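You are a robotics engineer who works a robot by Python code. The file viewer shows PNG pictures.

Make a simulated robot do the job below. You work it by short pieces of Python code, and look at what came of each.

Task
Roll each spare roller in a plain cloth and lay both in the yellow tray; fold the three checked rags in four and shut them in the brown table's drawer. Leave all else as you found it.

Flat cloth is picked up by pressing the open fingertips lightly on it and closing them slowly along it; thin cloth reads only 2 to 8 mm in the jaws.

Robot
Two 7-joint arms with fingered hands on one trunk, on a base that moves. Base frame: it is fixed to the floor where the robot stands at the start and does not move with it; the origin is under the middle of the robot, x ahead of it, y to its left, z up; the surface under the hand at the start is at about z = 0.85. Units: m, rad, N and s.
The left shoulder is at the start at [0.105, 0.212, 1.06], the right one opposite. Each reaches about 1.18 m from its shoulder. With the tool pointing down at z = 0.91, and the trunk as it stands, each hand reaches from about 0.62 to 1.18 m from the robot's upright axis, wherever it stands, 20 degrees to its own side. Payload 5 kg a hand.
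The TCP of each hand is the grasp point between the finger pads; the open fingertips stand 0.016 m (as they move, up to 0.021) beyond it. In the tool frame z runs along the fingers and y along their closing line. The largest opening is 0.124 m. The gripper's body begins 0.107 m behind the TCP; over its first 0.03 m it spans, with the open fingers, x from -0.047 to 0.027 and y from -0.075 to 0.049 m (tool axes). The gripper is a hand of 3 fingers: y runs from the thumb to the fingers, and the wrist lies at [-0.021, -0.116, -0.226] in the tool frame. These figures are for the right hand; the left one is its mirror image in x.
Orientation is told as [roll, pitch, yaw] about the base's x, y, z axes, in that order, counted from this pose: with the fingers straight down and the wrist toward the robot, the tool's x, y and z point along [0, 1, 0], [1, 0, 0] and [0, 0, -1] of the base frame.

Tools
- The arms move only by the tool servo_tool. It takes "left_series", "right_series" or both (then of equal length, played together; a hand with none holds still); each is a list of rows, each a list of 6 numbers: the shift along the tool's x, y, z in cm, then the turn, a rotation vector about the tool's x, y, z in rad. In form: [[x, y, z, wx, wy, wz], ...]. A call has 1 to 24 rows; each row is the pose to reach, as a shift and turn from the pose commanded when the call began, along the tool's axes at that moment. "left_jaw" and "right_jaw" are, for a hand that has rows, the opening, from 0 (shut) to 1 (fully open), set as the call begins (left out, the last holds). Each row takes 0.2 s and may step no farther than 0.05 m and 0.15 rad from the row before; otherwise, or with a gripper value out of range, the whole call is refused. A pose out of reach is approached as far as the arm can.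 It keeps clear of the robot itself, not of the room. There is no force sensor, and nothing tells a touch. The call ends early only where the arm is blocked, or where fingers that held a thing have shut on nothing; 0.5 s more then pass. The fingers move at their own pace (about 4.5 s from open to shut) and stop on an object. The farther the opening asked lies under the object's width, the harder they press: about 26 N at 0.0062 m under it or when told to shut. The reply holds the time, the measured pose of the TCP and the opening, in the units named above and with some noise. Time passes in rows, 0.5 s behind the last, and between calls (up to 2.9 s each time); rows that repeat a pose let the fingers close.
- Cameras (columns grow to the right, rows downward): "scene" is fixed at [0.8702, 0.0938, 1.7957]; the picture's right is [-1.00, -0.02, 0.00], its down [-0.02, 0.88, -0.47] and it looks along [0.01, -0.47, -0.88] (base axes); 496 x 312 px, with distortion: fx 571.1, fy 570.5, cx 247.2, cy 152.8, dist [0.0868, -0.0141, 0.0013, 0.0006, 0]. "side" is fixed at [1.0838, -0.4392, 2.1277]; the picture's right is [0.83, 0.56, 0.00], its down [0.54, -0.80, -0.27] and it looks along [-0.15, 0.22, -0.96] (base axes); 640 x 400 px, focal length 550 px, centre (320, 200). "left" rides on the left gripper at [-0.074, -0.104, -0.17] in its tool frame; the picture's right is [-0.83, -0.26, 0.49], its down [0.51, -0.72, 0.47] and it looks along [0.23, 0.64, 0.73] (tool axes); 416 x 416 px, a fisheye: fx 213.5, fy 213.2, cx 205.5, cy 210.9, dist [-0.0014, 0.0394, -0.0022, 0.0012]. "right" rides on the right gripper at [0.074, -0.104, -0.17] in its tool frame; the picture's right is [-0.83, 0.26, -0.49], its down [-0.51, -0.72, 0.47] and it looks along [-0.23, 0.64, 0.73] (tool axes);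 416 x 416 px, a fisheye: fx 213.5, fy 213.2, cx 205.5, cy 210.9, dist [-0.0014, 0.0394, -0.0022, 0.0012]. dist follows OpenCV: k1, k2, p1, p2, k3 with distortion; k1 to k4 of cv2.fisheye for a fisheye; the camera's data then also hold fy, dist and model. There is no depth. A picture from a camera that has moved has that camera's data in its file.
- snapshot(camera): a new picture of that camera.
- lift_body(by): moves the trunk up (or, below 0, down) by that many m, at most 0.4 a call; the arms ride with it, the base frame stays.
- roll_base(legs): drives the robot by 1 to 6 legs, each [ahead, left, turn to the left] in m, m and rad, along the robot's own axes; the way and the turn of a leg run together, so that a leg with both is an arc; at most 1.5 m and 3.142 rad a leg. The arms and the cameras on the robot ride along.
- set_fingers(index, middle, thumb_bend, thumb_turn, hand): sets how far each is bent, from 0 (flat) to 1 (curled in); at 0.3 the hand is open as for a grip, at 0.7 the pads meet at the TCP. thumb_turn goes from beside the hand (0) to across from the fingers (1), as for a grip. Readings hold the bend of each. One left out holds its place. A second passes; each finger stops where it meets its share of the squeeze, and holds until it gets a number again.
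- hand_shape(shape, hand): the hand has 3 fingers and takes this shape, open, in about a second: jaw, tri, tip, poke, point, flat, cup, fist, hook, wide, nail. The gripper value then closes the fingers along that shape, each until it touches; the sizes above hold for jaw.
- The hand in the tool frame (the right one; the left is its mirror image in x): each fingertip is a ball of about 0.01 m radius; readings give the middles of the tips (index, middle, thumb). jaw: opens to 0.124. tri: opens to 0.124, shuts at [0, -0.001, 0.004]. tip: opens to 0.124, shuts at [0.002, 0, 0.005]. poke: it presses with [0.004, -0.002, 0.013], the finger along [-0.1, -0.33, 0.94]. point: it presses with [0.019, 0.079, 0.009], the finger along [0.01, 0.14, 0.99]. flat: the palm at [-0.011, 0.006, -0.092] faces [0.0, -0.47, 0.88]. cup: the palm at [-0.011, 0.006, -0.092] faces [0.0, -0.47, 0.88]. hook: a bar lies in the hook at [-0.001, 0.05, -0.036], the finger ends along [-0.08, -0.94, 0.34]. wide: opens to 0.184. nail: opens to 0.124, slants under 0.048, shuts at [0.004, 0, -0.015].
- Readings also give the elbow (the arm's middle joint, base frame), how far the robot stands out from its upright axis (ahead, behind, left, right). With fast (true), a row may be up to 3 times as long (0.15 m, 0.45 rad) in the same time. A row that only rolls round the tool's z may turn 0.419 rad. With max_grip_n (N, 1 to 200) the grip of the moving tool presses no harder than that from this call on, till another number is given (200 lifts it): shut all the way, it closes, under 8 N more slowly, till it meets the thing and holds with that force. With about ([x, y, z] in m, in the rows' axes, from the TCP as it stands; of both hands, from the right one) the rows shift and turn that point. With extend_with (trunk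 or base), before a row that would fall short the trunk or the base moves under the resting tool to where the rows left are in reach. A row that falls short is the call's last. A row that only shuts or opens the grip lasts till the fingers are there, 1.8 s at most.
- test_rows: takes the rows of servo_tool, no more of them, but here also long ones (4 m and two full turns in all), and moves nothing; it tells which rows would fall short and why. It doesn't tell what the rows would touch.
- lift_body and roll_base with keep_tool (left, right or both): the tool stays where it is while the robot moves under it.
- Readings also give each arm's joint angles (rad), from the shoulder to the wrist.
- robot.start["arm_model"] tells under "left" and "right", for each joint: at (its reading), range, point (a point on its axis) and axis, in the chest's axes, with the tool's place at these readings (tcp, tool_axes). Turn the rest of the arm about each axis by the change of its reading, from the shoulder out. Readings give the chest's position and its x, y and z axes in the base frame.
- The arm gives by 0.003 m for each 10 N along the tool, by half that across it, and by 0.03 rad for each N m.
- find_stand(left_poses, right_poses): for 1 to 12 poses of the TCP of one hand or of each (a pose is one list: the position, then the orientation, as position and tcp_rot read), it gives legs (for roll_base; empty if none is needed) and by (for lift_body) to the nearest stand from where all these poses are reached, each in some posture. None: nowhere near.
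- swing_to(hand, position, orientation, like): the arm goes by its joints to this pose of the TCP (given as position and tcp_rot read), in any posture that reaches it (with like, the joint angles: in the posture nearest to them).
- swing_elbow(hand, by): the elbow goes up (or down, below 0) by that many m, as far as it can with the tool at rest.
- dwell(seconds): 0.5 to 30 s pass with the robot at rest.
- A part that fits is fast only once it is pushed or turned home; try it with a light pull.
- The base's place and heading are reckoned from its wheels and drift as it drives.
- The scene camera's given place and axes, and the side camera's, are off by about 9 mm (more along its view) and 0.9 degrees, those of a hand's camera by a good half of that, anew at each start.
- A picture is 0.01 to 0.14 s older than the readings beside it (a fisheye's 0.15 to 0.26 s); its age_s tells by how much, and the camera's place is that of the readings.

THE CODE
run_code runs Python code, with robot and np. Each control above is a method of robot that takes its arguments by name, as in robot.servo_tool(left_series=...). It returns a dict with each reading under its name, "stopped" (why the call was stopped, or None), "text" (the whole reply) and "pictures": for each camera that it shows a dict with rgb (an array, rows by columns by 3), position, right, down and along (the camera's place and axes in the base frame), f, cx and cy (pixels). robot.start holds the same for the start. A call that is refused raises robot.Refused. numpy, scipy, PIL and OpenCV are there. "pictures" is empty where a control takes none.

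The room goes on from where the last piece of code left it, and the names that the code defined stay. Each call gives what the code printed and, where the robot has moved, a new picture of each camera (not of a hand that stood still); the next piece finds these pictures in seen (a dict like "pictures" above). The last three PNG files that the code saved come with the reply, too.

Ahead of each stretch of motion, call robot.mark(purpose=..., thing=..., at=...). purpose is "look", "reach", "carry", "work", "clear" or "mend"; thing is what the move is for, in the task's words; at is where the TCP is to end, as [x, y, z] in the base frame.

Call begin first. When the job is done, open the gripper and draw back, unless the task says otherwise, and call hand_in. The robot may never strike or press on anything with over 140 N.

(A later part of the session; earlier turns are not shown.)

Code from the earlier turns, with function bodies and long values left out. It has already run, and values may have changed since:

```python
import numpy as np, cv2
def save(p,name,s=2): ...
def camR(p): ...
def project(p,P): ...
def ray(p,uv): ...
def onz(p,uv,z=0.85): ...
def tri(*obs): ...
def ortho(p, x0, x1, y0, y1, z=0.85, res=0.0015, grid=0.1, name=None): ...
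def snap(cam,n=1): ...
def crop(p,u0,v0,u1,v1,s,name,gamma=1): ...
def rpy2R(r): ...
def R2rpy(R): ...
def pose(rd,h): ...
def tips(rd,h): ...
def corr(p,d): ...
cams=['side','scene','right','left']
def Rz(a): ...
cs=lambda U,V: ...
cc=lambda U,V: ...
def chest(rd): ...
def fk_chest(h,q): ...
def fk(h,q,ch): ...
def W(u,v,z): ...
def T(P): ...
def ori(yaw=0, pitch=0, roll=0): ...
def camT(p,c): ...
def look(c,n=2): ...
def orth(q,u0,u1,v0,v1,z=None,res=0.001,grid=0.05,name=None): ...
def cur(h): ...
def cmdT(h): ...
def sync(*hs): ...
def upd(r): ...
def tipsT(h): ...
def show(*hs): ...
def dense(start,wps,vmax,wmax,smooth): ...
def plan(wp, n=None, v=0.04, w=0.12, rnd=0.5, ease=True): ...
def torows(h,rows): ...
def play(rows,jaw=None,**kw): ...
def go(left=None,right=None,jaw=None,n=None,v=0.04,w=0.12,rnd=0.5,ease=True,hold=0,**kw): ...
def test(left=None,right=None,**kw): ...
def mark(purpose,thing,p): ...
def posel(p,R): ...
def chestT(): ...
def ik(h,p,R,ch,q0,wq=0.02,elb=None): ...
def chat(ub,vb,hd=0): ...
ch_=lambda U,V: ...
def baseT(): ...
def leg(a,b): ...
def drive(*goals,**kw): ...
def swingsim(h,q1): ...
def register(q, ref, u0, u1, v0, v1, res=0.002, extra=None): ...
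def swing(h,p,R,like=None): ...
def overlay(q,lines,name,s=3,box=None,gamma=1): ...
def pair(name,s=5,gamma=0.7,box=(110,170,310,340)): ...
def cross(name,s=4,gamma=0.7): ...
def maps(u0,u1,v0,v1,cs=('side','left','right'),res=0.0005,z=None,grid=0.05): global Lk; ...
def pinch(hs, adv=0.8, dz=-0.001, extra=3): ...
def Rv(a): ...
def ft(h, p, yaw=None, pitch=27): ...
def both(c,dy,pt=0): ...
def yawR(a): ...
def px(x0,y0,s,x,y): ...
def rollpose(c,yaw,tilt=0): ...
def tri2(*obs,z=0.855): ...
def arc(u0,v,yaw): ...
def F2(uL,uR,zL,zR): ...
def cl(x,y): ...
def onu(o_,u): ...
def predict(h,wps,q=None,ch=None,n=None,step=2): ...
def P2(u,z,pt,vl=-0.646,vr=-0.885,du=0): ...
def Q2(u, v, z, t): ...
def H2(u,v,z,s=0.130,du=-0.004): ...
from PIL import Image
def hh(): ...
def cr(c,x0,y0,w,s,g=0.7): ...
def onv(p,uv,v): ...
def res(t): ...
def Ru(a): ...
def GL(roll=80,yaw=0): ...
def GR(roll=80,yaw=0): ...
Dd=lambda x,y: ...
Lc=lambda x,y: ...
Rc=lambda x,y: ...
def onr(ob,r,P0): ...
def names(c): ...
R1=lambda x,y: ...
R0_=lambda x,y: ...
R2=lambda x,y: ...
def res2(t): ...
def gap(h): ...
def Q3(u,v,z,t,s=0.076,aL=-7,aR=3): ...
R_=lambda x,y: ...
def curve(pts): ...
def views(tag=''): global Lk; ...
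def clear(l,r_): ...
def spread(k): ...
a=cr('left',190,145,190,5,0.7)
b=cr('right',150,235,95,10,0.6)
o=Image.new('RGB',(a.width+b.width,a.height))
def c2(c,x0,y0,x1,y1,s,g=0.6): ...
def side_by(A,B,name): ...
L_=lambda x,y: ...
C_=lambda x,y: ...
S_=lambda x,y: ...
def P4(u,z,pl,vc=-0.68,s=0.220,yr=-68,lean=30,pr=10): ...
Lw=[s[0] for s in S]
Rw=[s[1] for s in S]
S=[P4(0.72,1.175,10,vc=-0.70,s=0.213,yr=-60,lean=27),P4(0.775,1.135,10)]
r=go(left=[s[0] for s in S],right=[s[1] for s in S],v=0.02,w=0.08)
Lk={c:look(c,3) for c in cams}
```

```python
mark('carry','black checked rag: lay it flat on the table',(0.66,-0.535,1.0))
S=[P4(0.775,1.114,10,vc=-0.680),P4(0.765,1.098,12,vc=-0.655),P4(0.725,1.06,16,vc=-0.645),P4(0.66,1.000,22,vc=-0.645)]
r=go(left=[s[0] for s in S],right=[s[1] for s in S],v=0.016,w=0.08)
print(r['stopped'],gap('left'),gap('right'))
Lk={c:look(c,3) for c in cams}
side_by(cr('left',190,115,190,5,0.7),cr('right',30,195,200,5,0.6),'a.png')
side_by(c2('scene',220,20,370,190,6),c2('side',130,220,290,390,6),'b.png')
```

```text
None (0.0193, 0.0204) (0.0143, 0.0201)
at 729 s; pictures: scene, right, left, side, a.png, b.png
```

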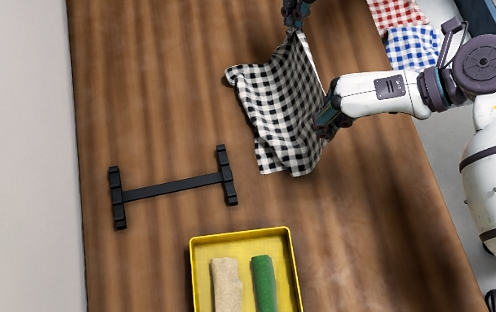

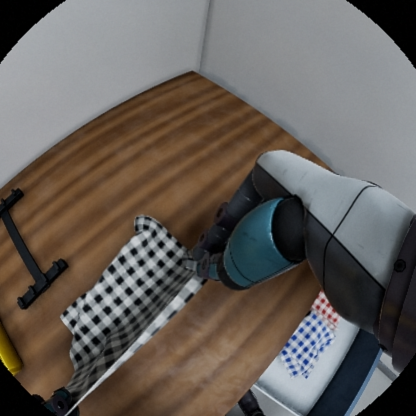

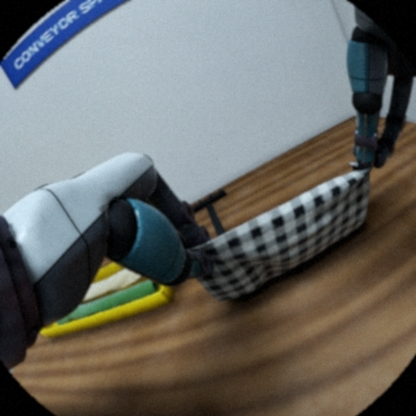

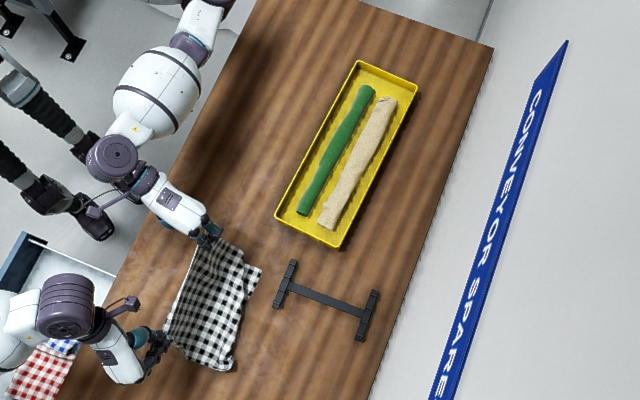

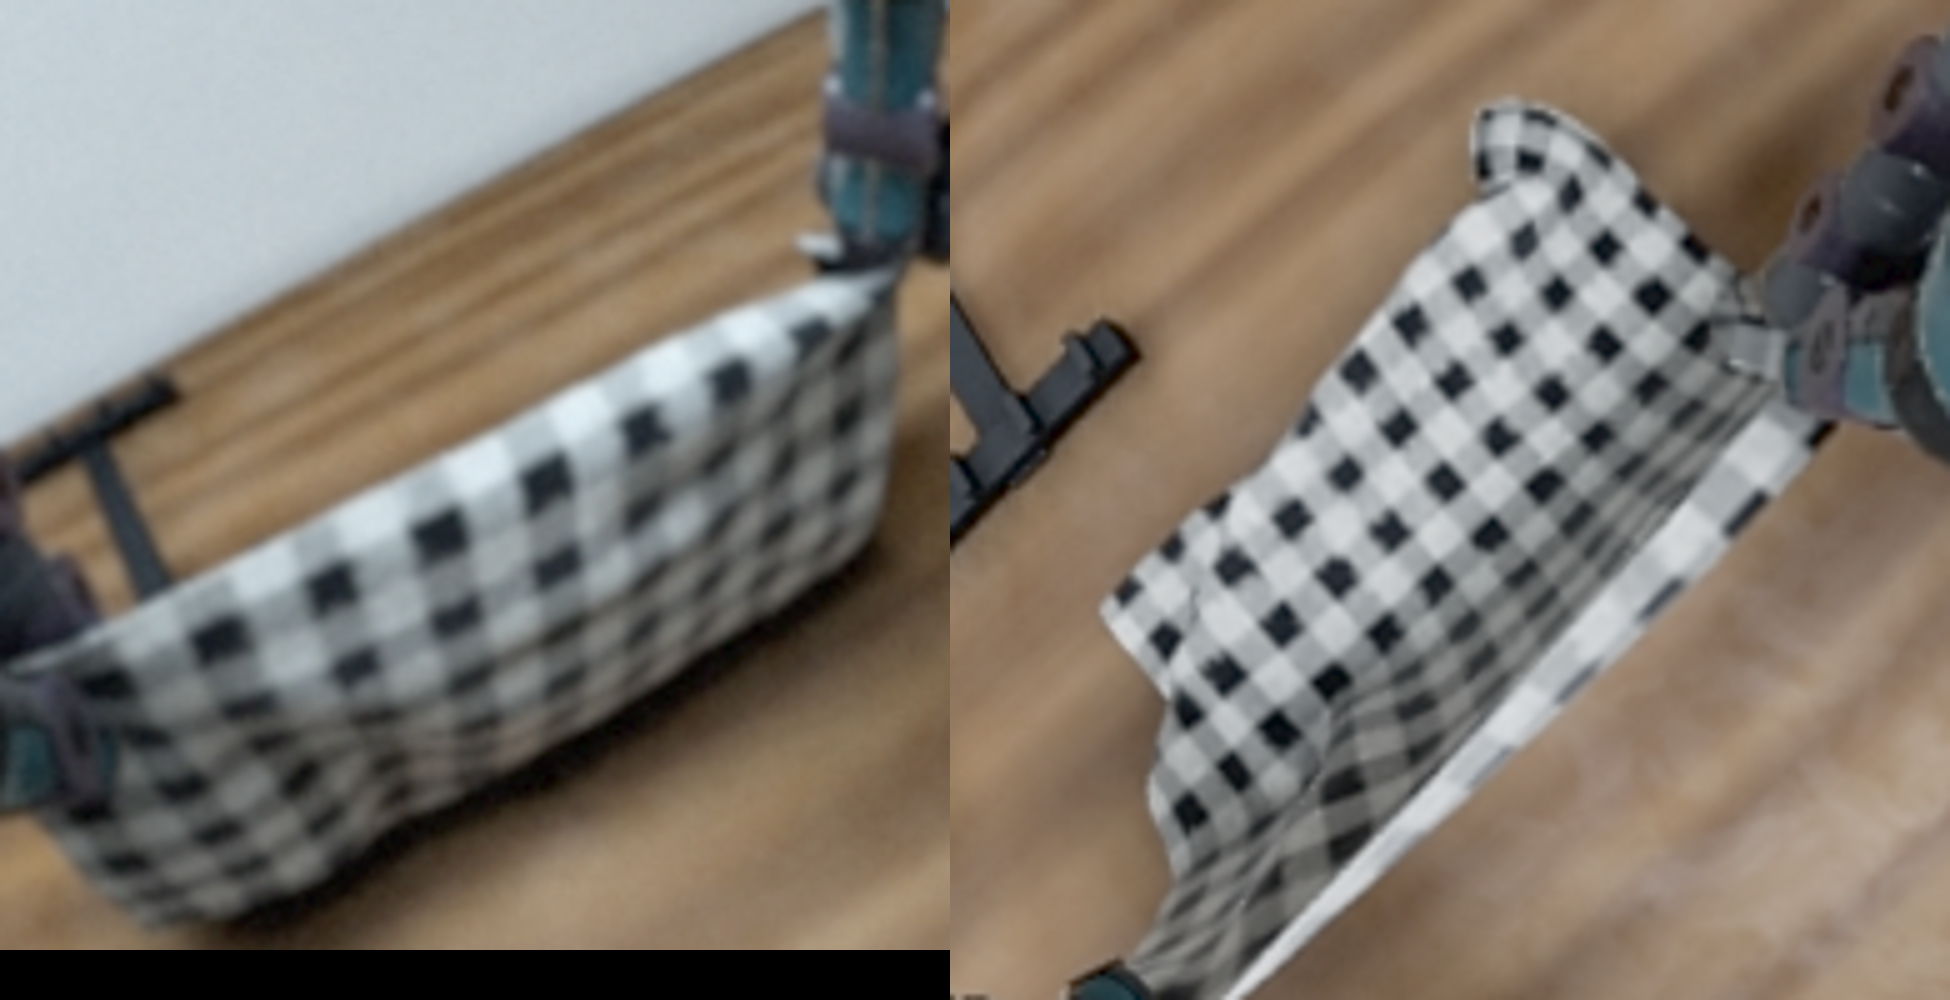

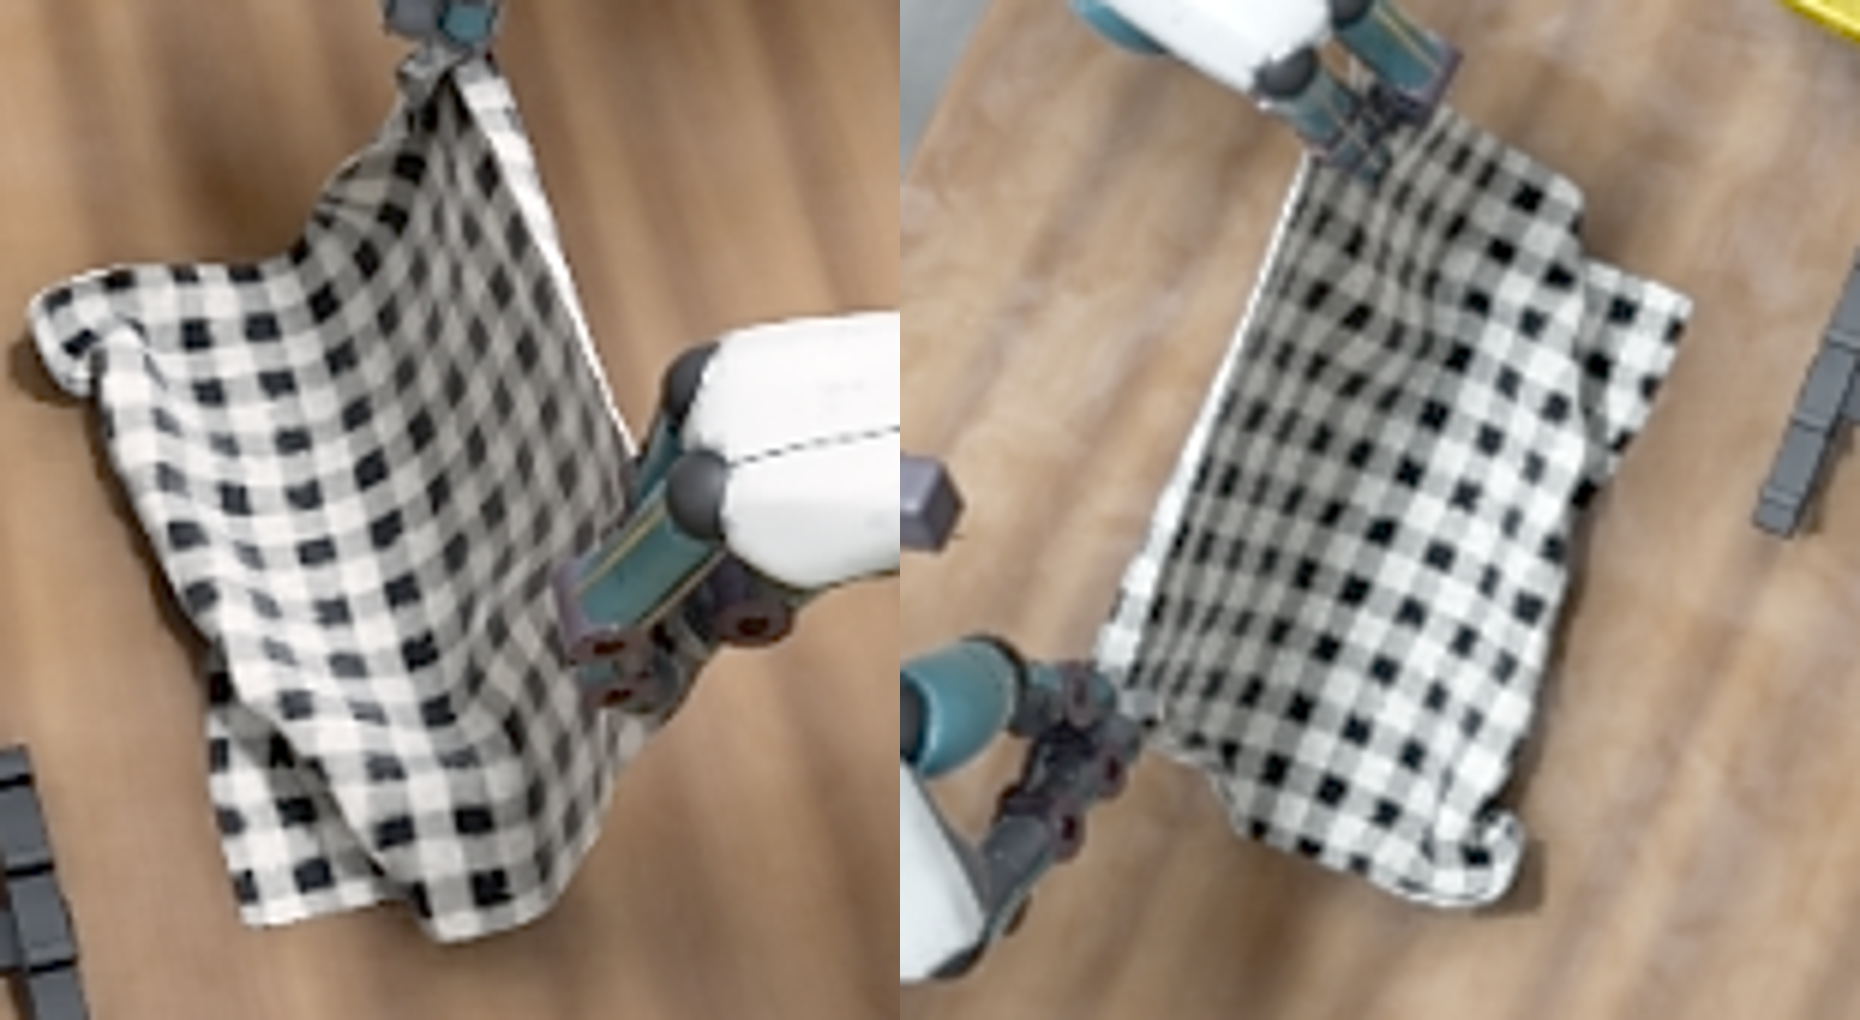

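```python
mark('carry','black checked rag: lay it flat on the table',(0.565,-0.535,0.995))
S=[P4(0.61,1.003,25,vc=-0.645),P4(0.565,0.995,28,vc=-0.645)]
r=go(left=[s[0] for s in S],right=[s[1] for s in S],v=0.02,w=0.08)
print(r['stopped'],gap('left'),gap('right'))
Lk={c:look(c,3) for c in cams}
cr('right',30,165,220,5,0.6).save('a.png')
side_by(c2('scene',220,20,390,190,6),c2('side',110,220,280,390,6),'b.png')
```

```text
None (0.0186, 0.0201) (0.0143, 0.0201)
at 732 s; pictures: scene, right, left, side, a.png
```

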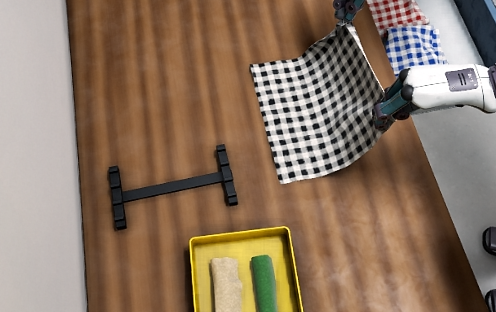

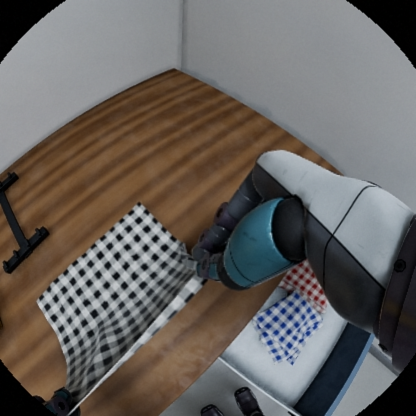

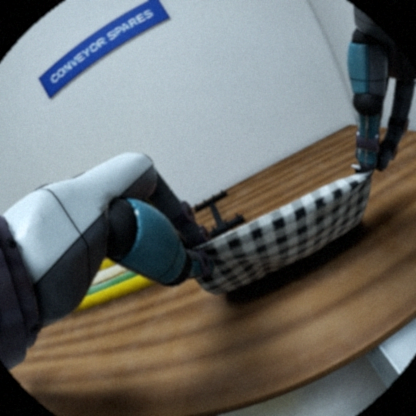

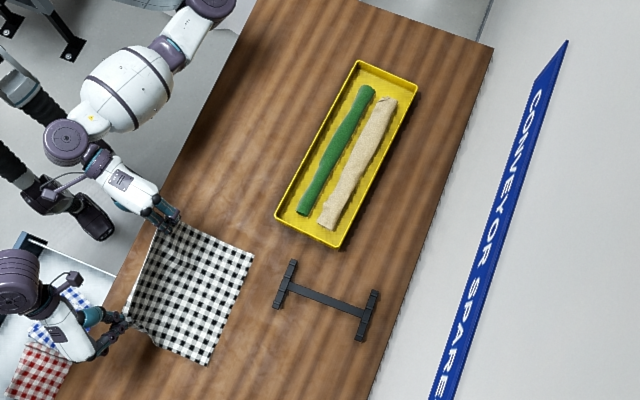

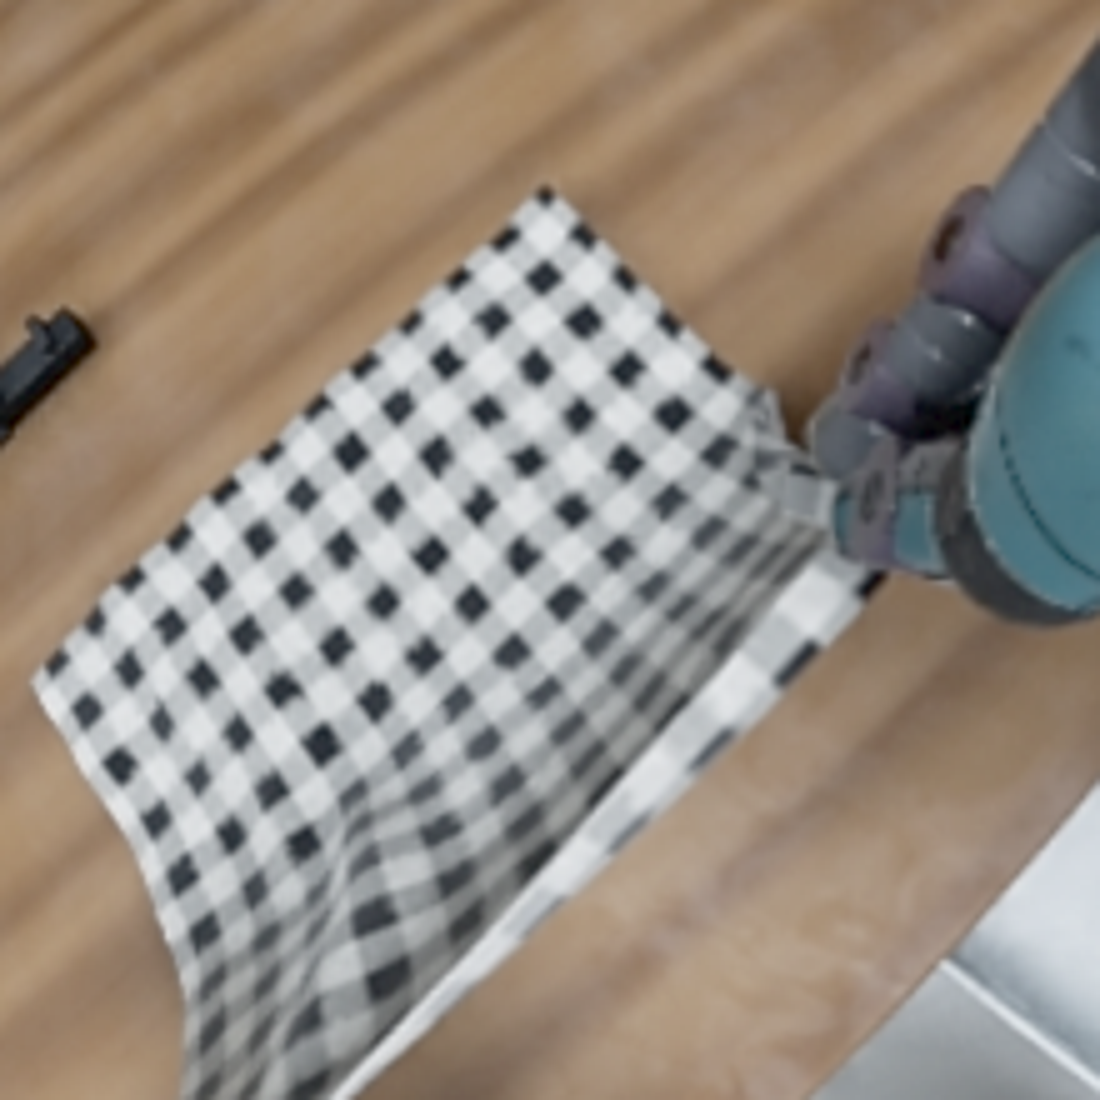

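```python
cD=onz(Lk['side'],(207,365),0.853); cC=onz(Lk['side'],(253,254),0.853); print(cD,cC)
print(onz(Lk['right'],px(30,165,5,547,183),0.853),onz(Lk['right'],px(30,165,5,32,683),0.853))
ue=0.492
mark('carry','black checked rag: lay it flat on the table',(ue,-0.535,0.885))
S=[P4(0.52,0.935,33,vc=-0.645),P4(ue,0.886,38,vc=-0.645)]
r=go(left=[s[0] for s in S],right=[s[1] for s in S],v=0.02,w=0.08)
print(r['stopped'],gap('left'),gap('right')); show()
maps(0.40,0.82,-0.88,-0.44,cs=('side','right'))
side_by(cr('left',150,100,250,4,0.7),cr('right',130,190,125,8,0.6),'a.png')
```

```text
[ 0.7403 -0.7728  0.853 ] [ 0.7352 -0.5067  0.853 ]
[ 0.744  -0.7767  0.853 ] [ 0.7362 -0.5064  0.853 ]
None (0.0184, 0.0201) (0.0143, 0.0201)
left T [ 0.4921 -0.5349  0.8862] rpy [ -7.8 -37.8  -0.2] err mm [0.1 0.1 0.2] rot [-0.003 -0.001  0.001] w 0.0 bend [0.69, 0.71, 0.7, 1.0] 
   q [1.005, 0.696, -1.539, 2.286, -0.63, -1.798, 1.712] elbow [ 0.393 -0.058  1.004] tips [[-0.0105, 0.0047, 0.0051], [0.0155, 0.0021, 0.0048], [-0.0002, -0.0105, 0.0052]]
right T [ 0.4966 -0.755   0.8876] rpy [ 27.   10.8 -63.3] err mm [-0.4  0.   1.6] rot [0.001 0.002 0.   ] w 0.0 bend [0.71, 0.71, 0.7, 1.0] 
   q [1.189, 0.897, -1.255, 2.185, 0.456, -1.431, 2.199] elbow [ 0.041 -1.054  1.104] tips [[0.007, -0.0002, 0.0038], [-0.0148, 0.0045, 0.0038], [-0.0022, -0.0111, 0.0043]]
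at 734 s; pictures: scene, right, left, side, o0.png, o1.png, a.png
```

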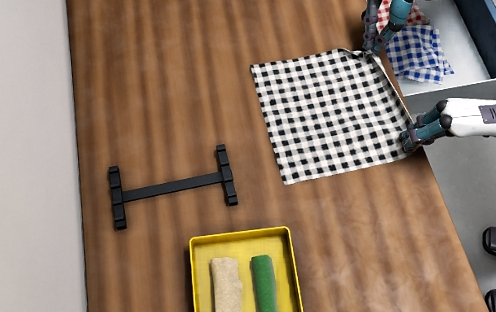

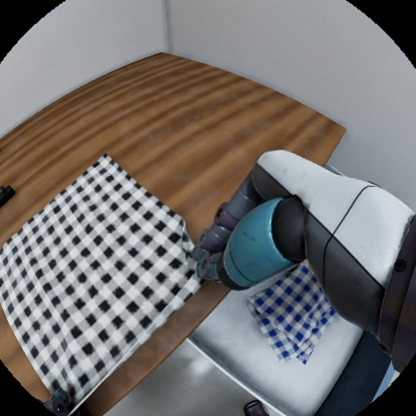

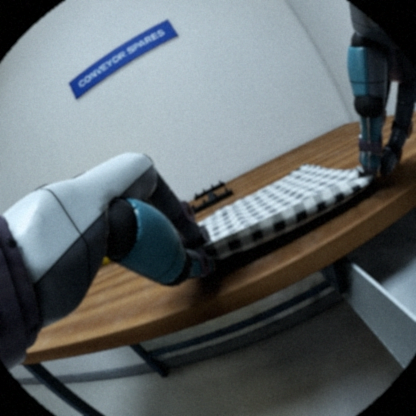

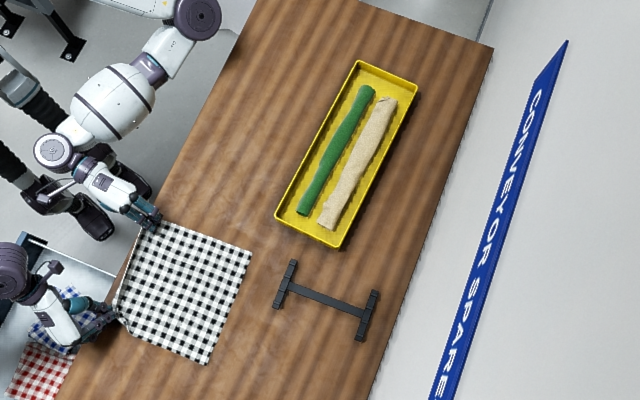

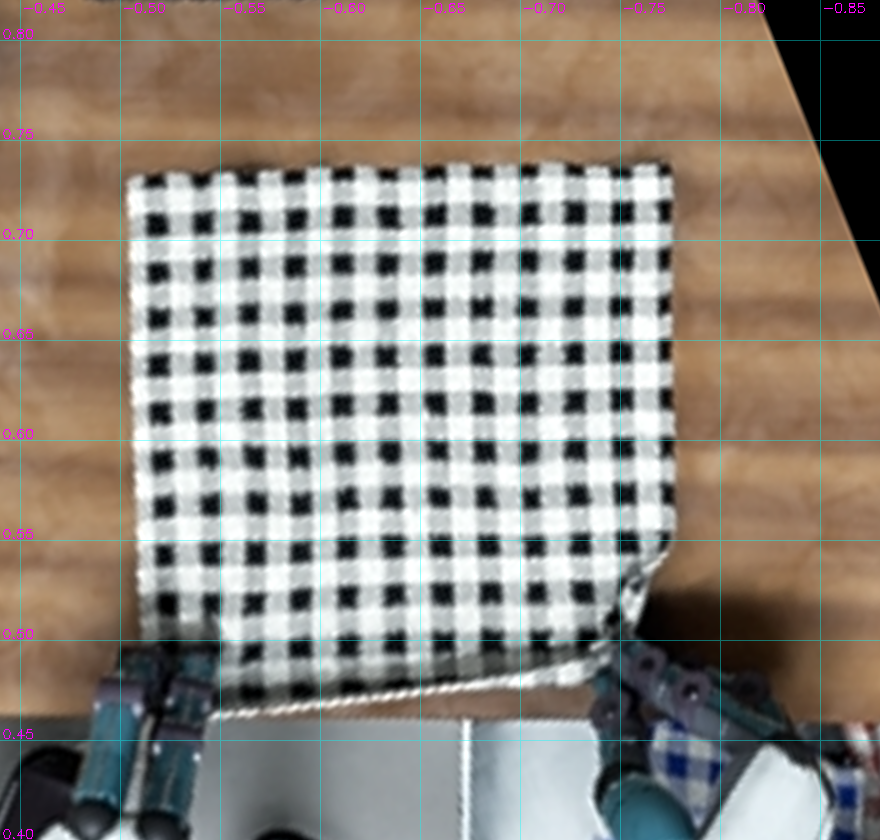

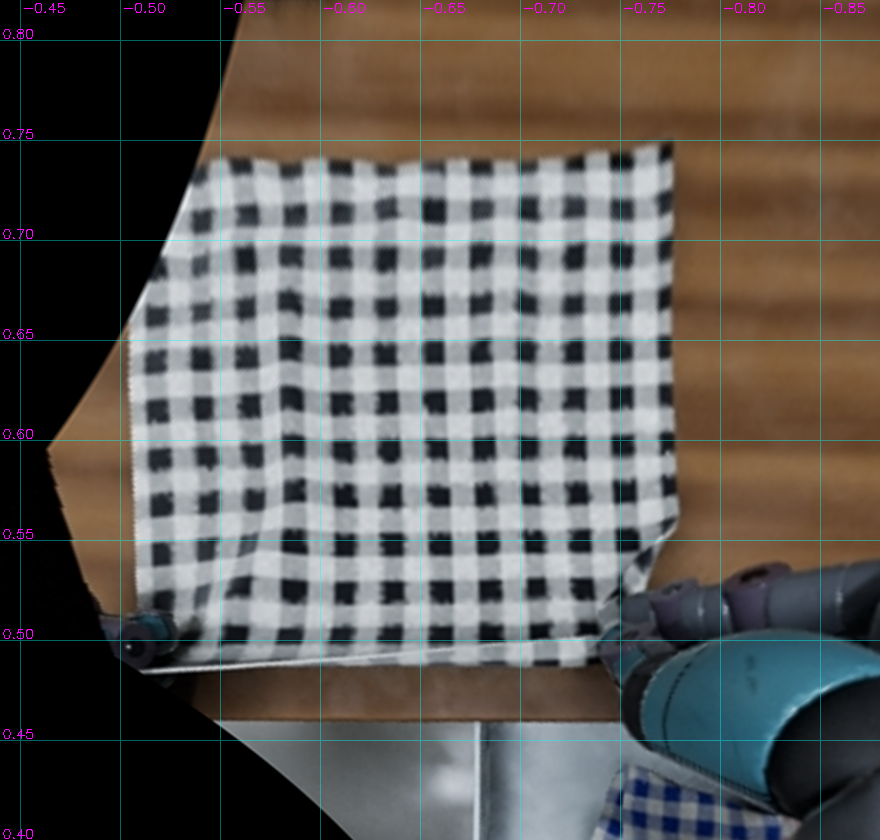

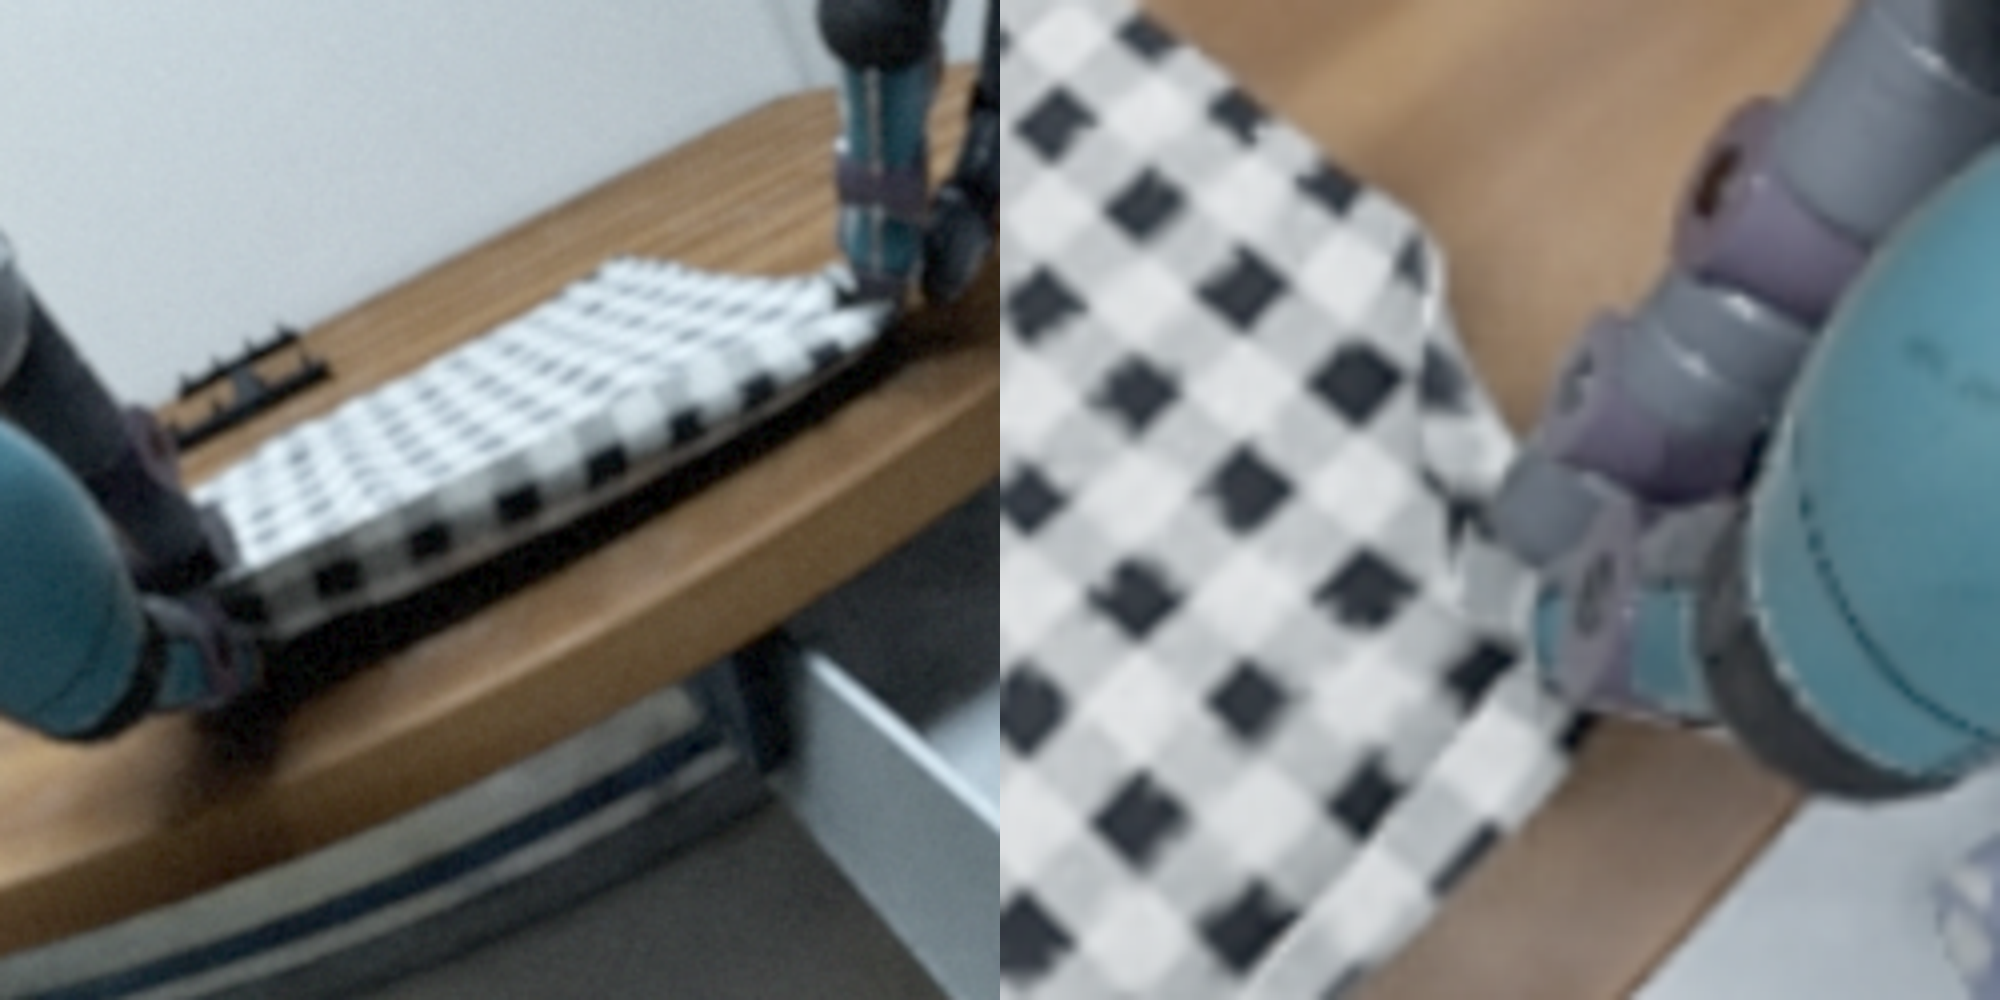

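```python
(pl,Rl),(pr,Rr)=cmdT('left'),cmdT('right')
mark('clear','black checked rag',(0.475,-0.53,0.93))
r=go(left=[(pl+[-0.008,0.002,0.003],Rl)],right=[(pr+[-0.012,-0.012,0.002],Rr)],jaw={'left':0.034,'right':0.026},n=5)
Lw=[(pl+[-0.028,0.006,0.012],Rl),((0.475,-0.525,0.945),Ru(-3)@ori(-6,25))]
Rw=[(pr+[-0.028,-0.030,0.020],Rr),((0.49,-0.79,0.955),Ru(18)@ori(-42,10))]
r=go(left=Lw,right=Rw,v=0.025,w=0.12)
print(r['stopped'])
maps(0.40,0.82,-0.88,-0.44,cs=('side','right'))
side_by(cr('left',150,100,250,4,0.7),c2('scene',240,30,440,200,6,0.8),'a.png')
```

```text
None
at 737 s; pictures: scene, right, left, side, o0.png, o1.png
```

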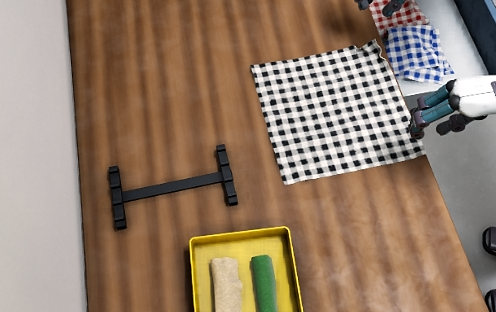

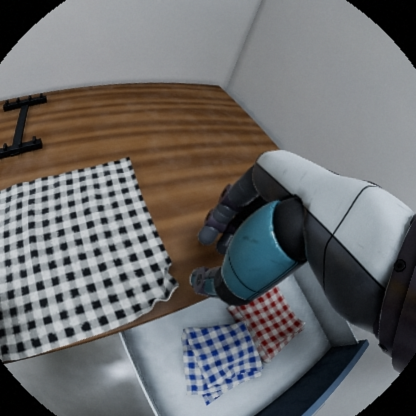

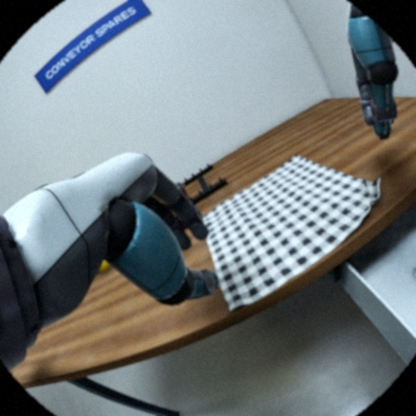

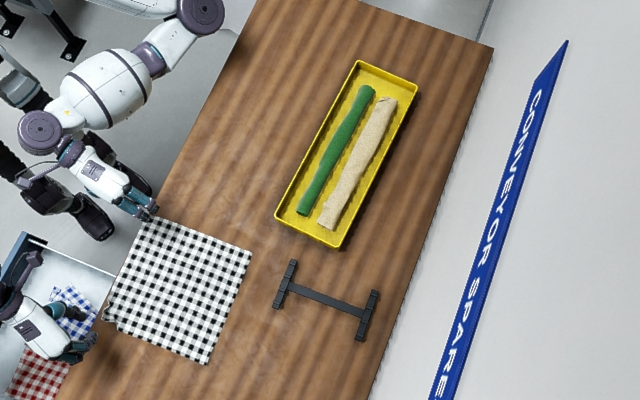

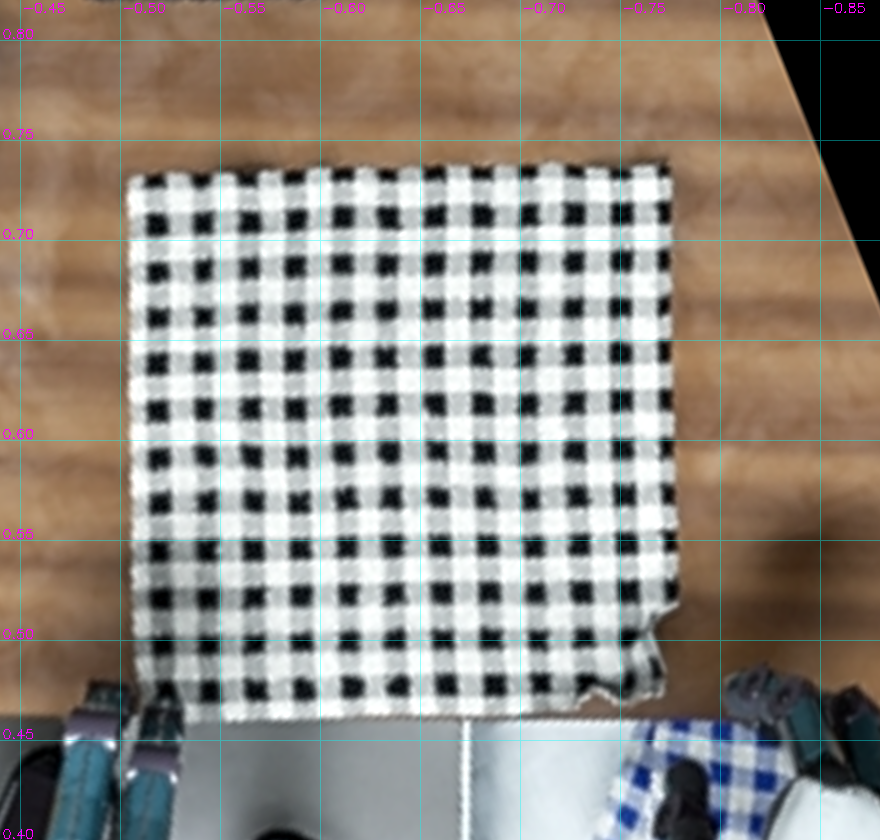

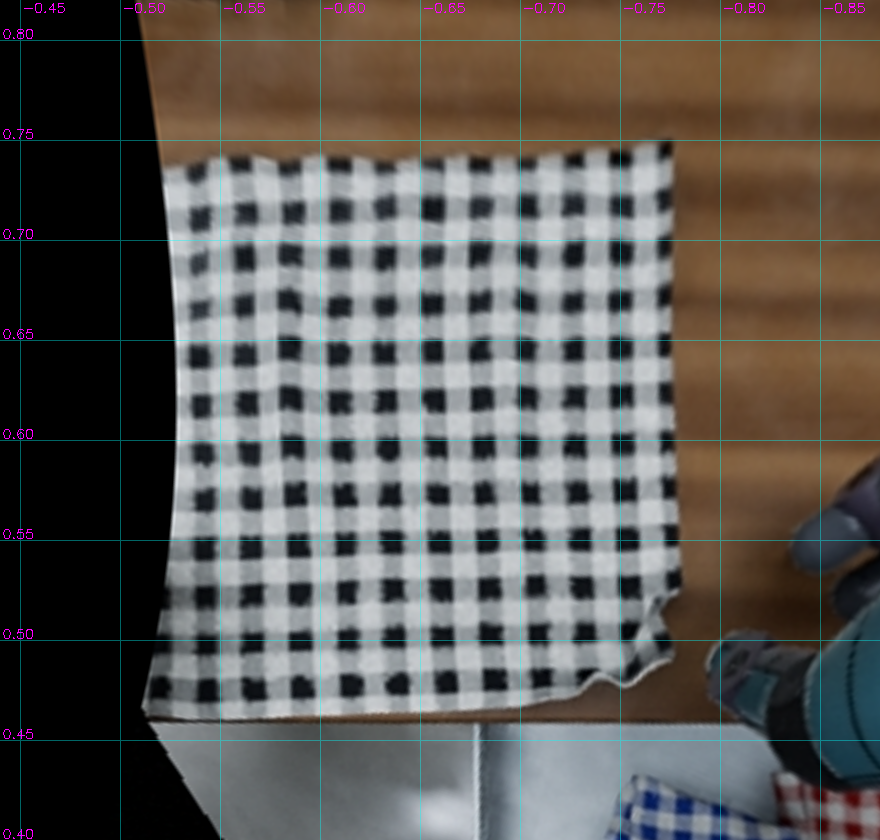

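```python
RLf=ori(-8,1.6); RRf=ori(6,2.2)
pL=np.array([0.600,-0.539,0.8665]); pR=np.array([0.605,-0.746,0.865])
Lw=[((0.56,-0.535,0.935),ori(-7,8)),(pL+[0,0,0.022],RLf)]
Rw=[((0.57,-0.762,0.94),Ru(5)@ori(-8,5)),(pR+[0,0,0.022],RRf)]
print(clear(Lw[0],Rw[0]),clear(Lw[1],Rw[1]))
mark('reach','black checked rag: middle line',pL)
r=go(left=Lw,right=Rw,jaw=0.044,v=0.03,w=0.12)
print(r['stopped']); print(tipsT('left'),tipsT('right'))
maps(0.40,0.82,-0.88,-0.44,cs=('left','right'))
hh()
```

```text
0.103 0.087
None
[[ 0.6305 -0.5534  0.885 ]
 [ 0.6342 -0.5276  0.8848]
 [ 0.5674 -0.5338  0.8848]] [[ 0.6352 -0.7351  0.8853]
 [ 0.6373 -0.7572  0.8846]
 [ 0.5737 -0.7492  0.884 ]]
at 740 s; pictures: scene, right, left, side, o0.png, o1.png, hh.png
```

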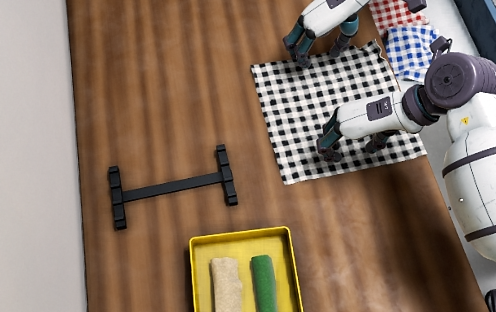

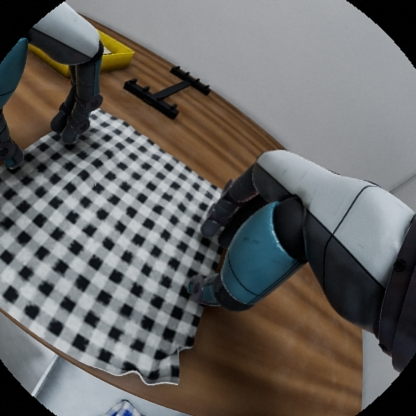

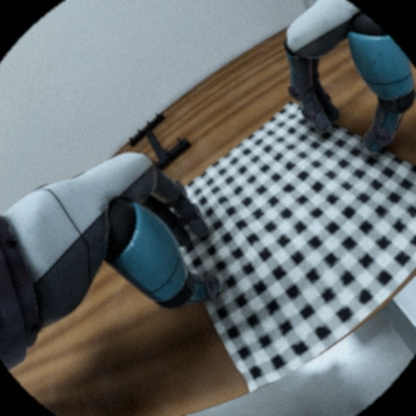

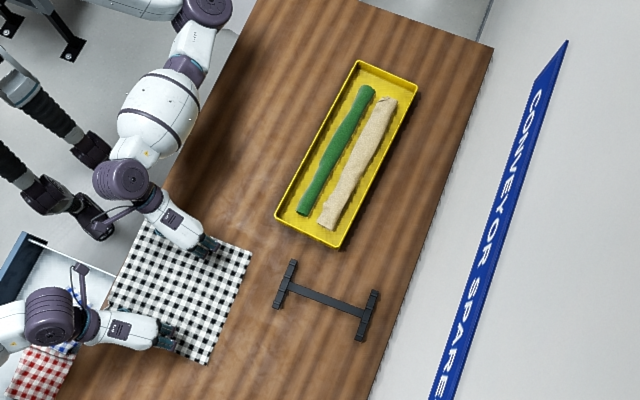

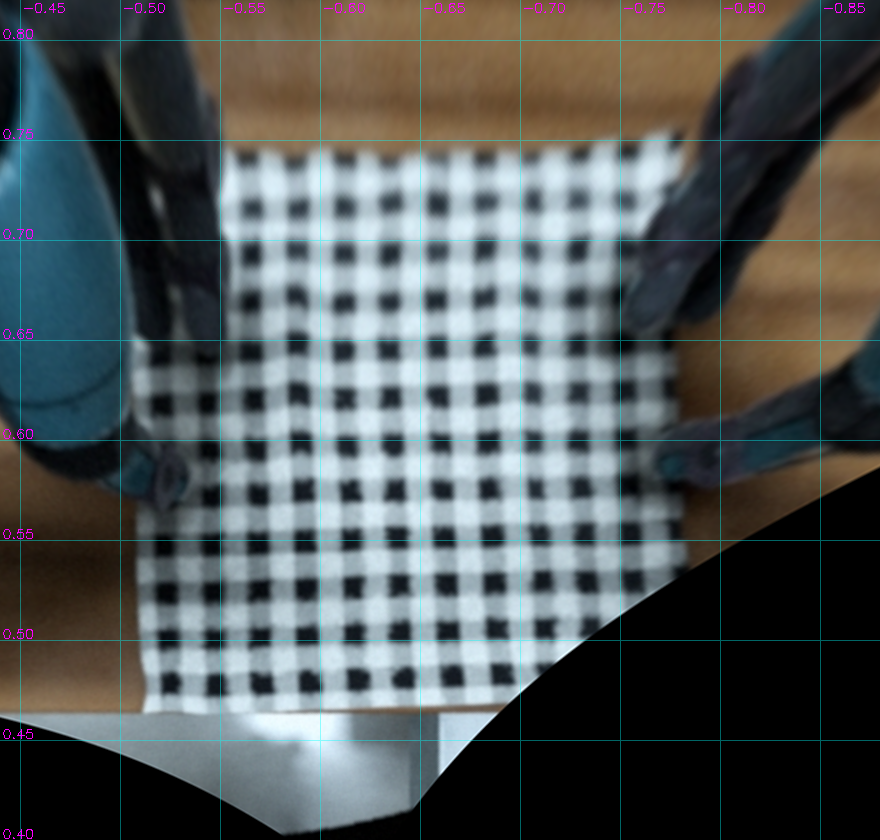

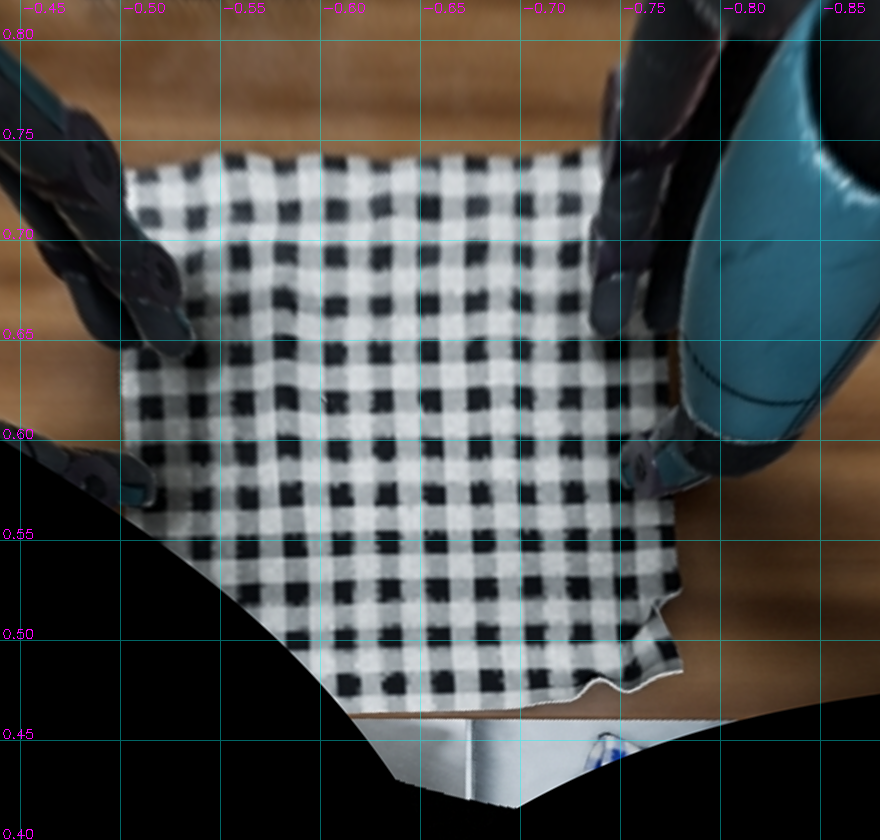

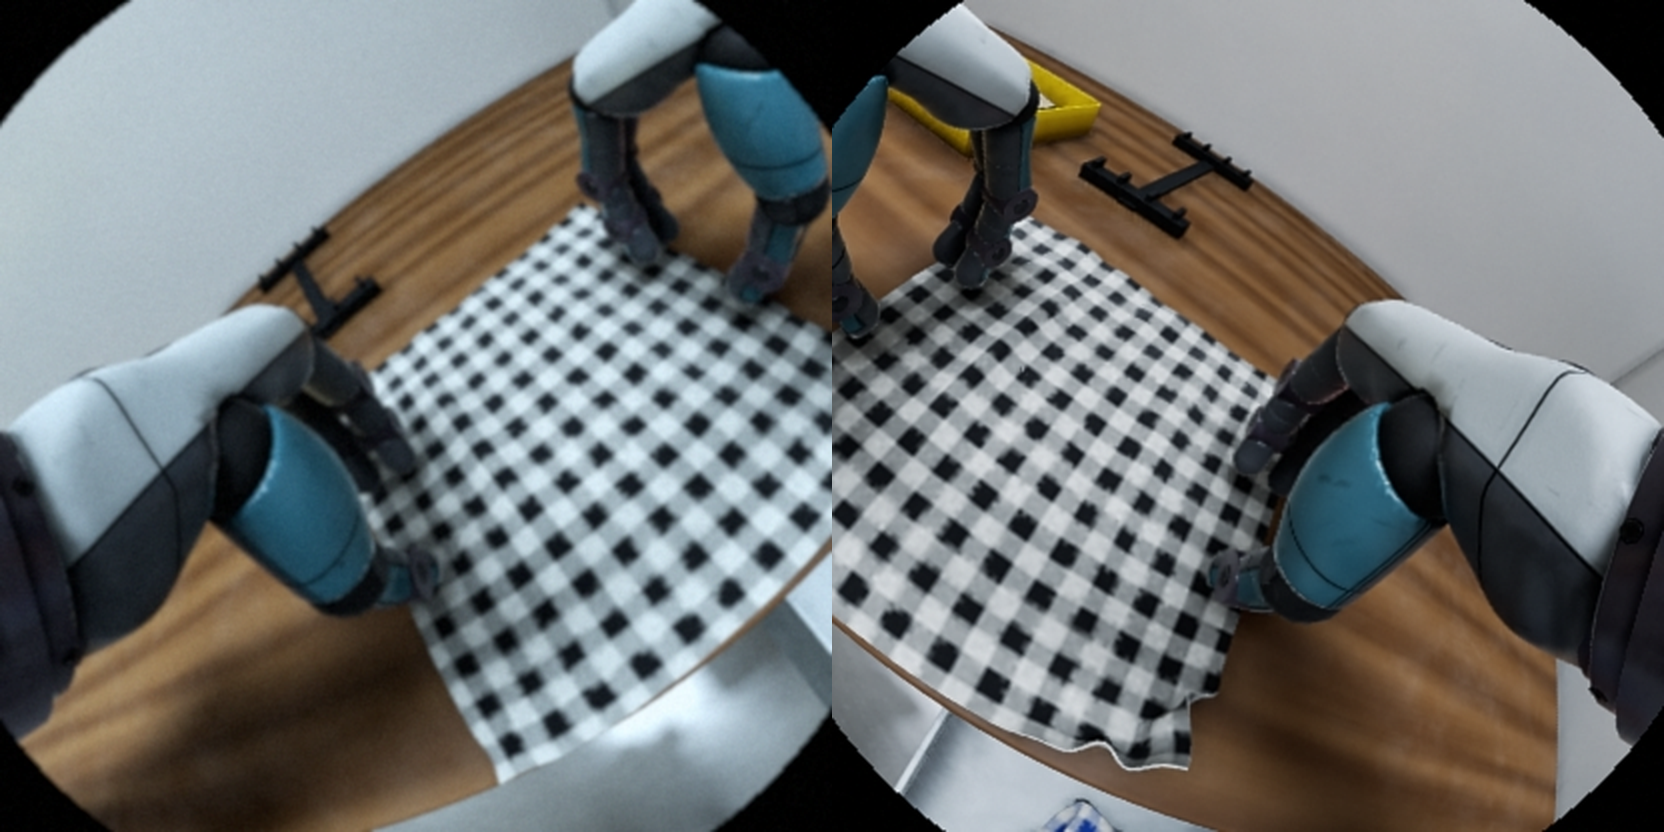

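```python
pL=np.array([0.601,-0.539,0.8662]); pR=np.array([0.605,-0.746,0.8648])
mark('reach','black checked rag: middle line',pL)
r=go(left=[(pL,RLf)],right=[(pR,RRf)],v=0.012)
print((cur('left')[0]-pL).round(4),(cur('right')[0]-pR).round(4))
mark('work','black checked rag: pinch the middle line for the first fold',pL)
r=go(left=[(pL,RLf)],right=[(pR,RRf)],jaw=0,n=8,max_grip_n=11)
print(gap('left'),gap('right'))
mark('work','black checked rag: lift by the middle line',pL+[0,0,0.055])
r=go(left=[(pL+[0,0,0.055],RLf)],right=[(pR+[0,0,0.055],RRf)],v=0.018)
print(r['stopped'],gap('left'),gap('right'))
Lk={c:look(c,2) for c in cams}; hh()
```

```text
[-0.0003 -0.0002  0.0038] [-0.0007  0.0004  0.0046]
(0.0176, 0.0205) (0.0139, 0.0175)
None (0.0159, 0.0192) (0.0169, 0.0198)
at 747 s; pictures: scene, right, left, side, hh.png
```

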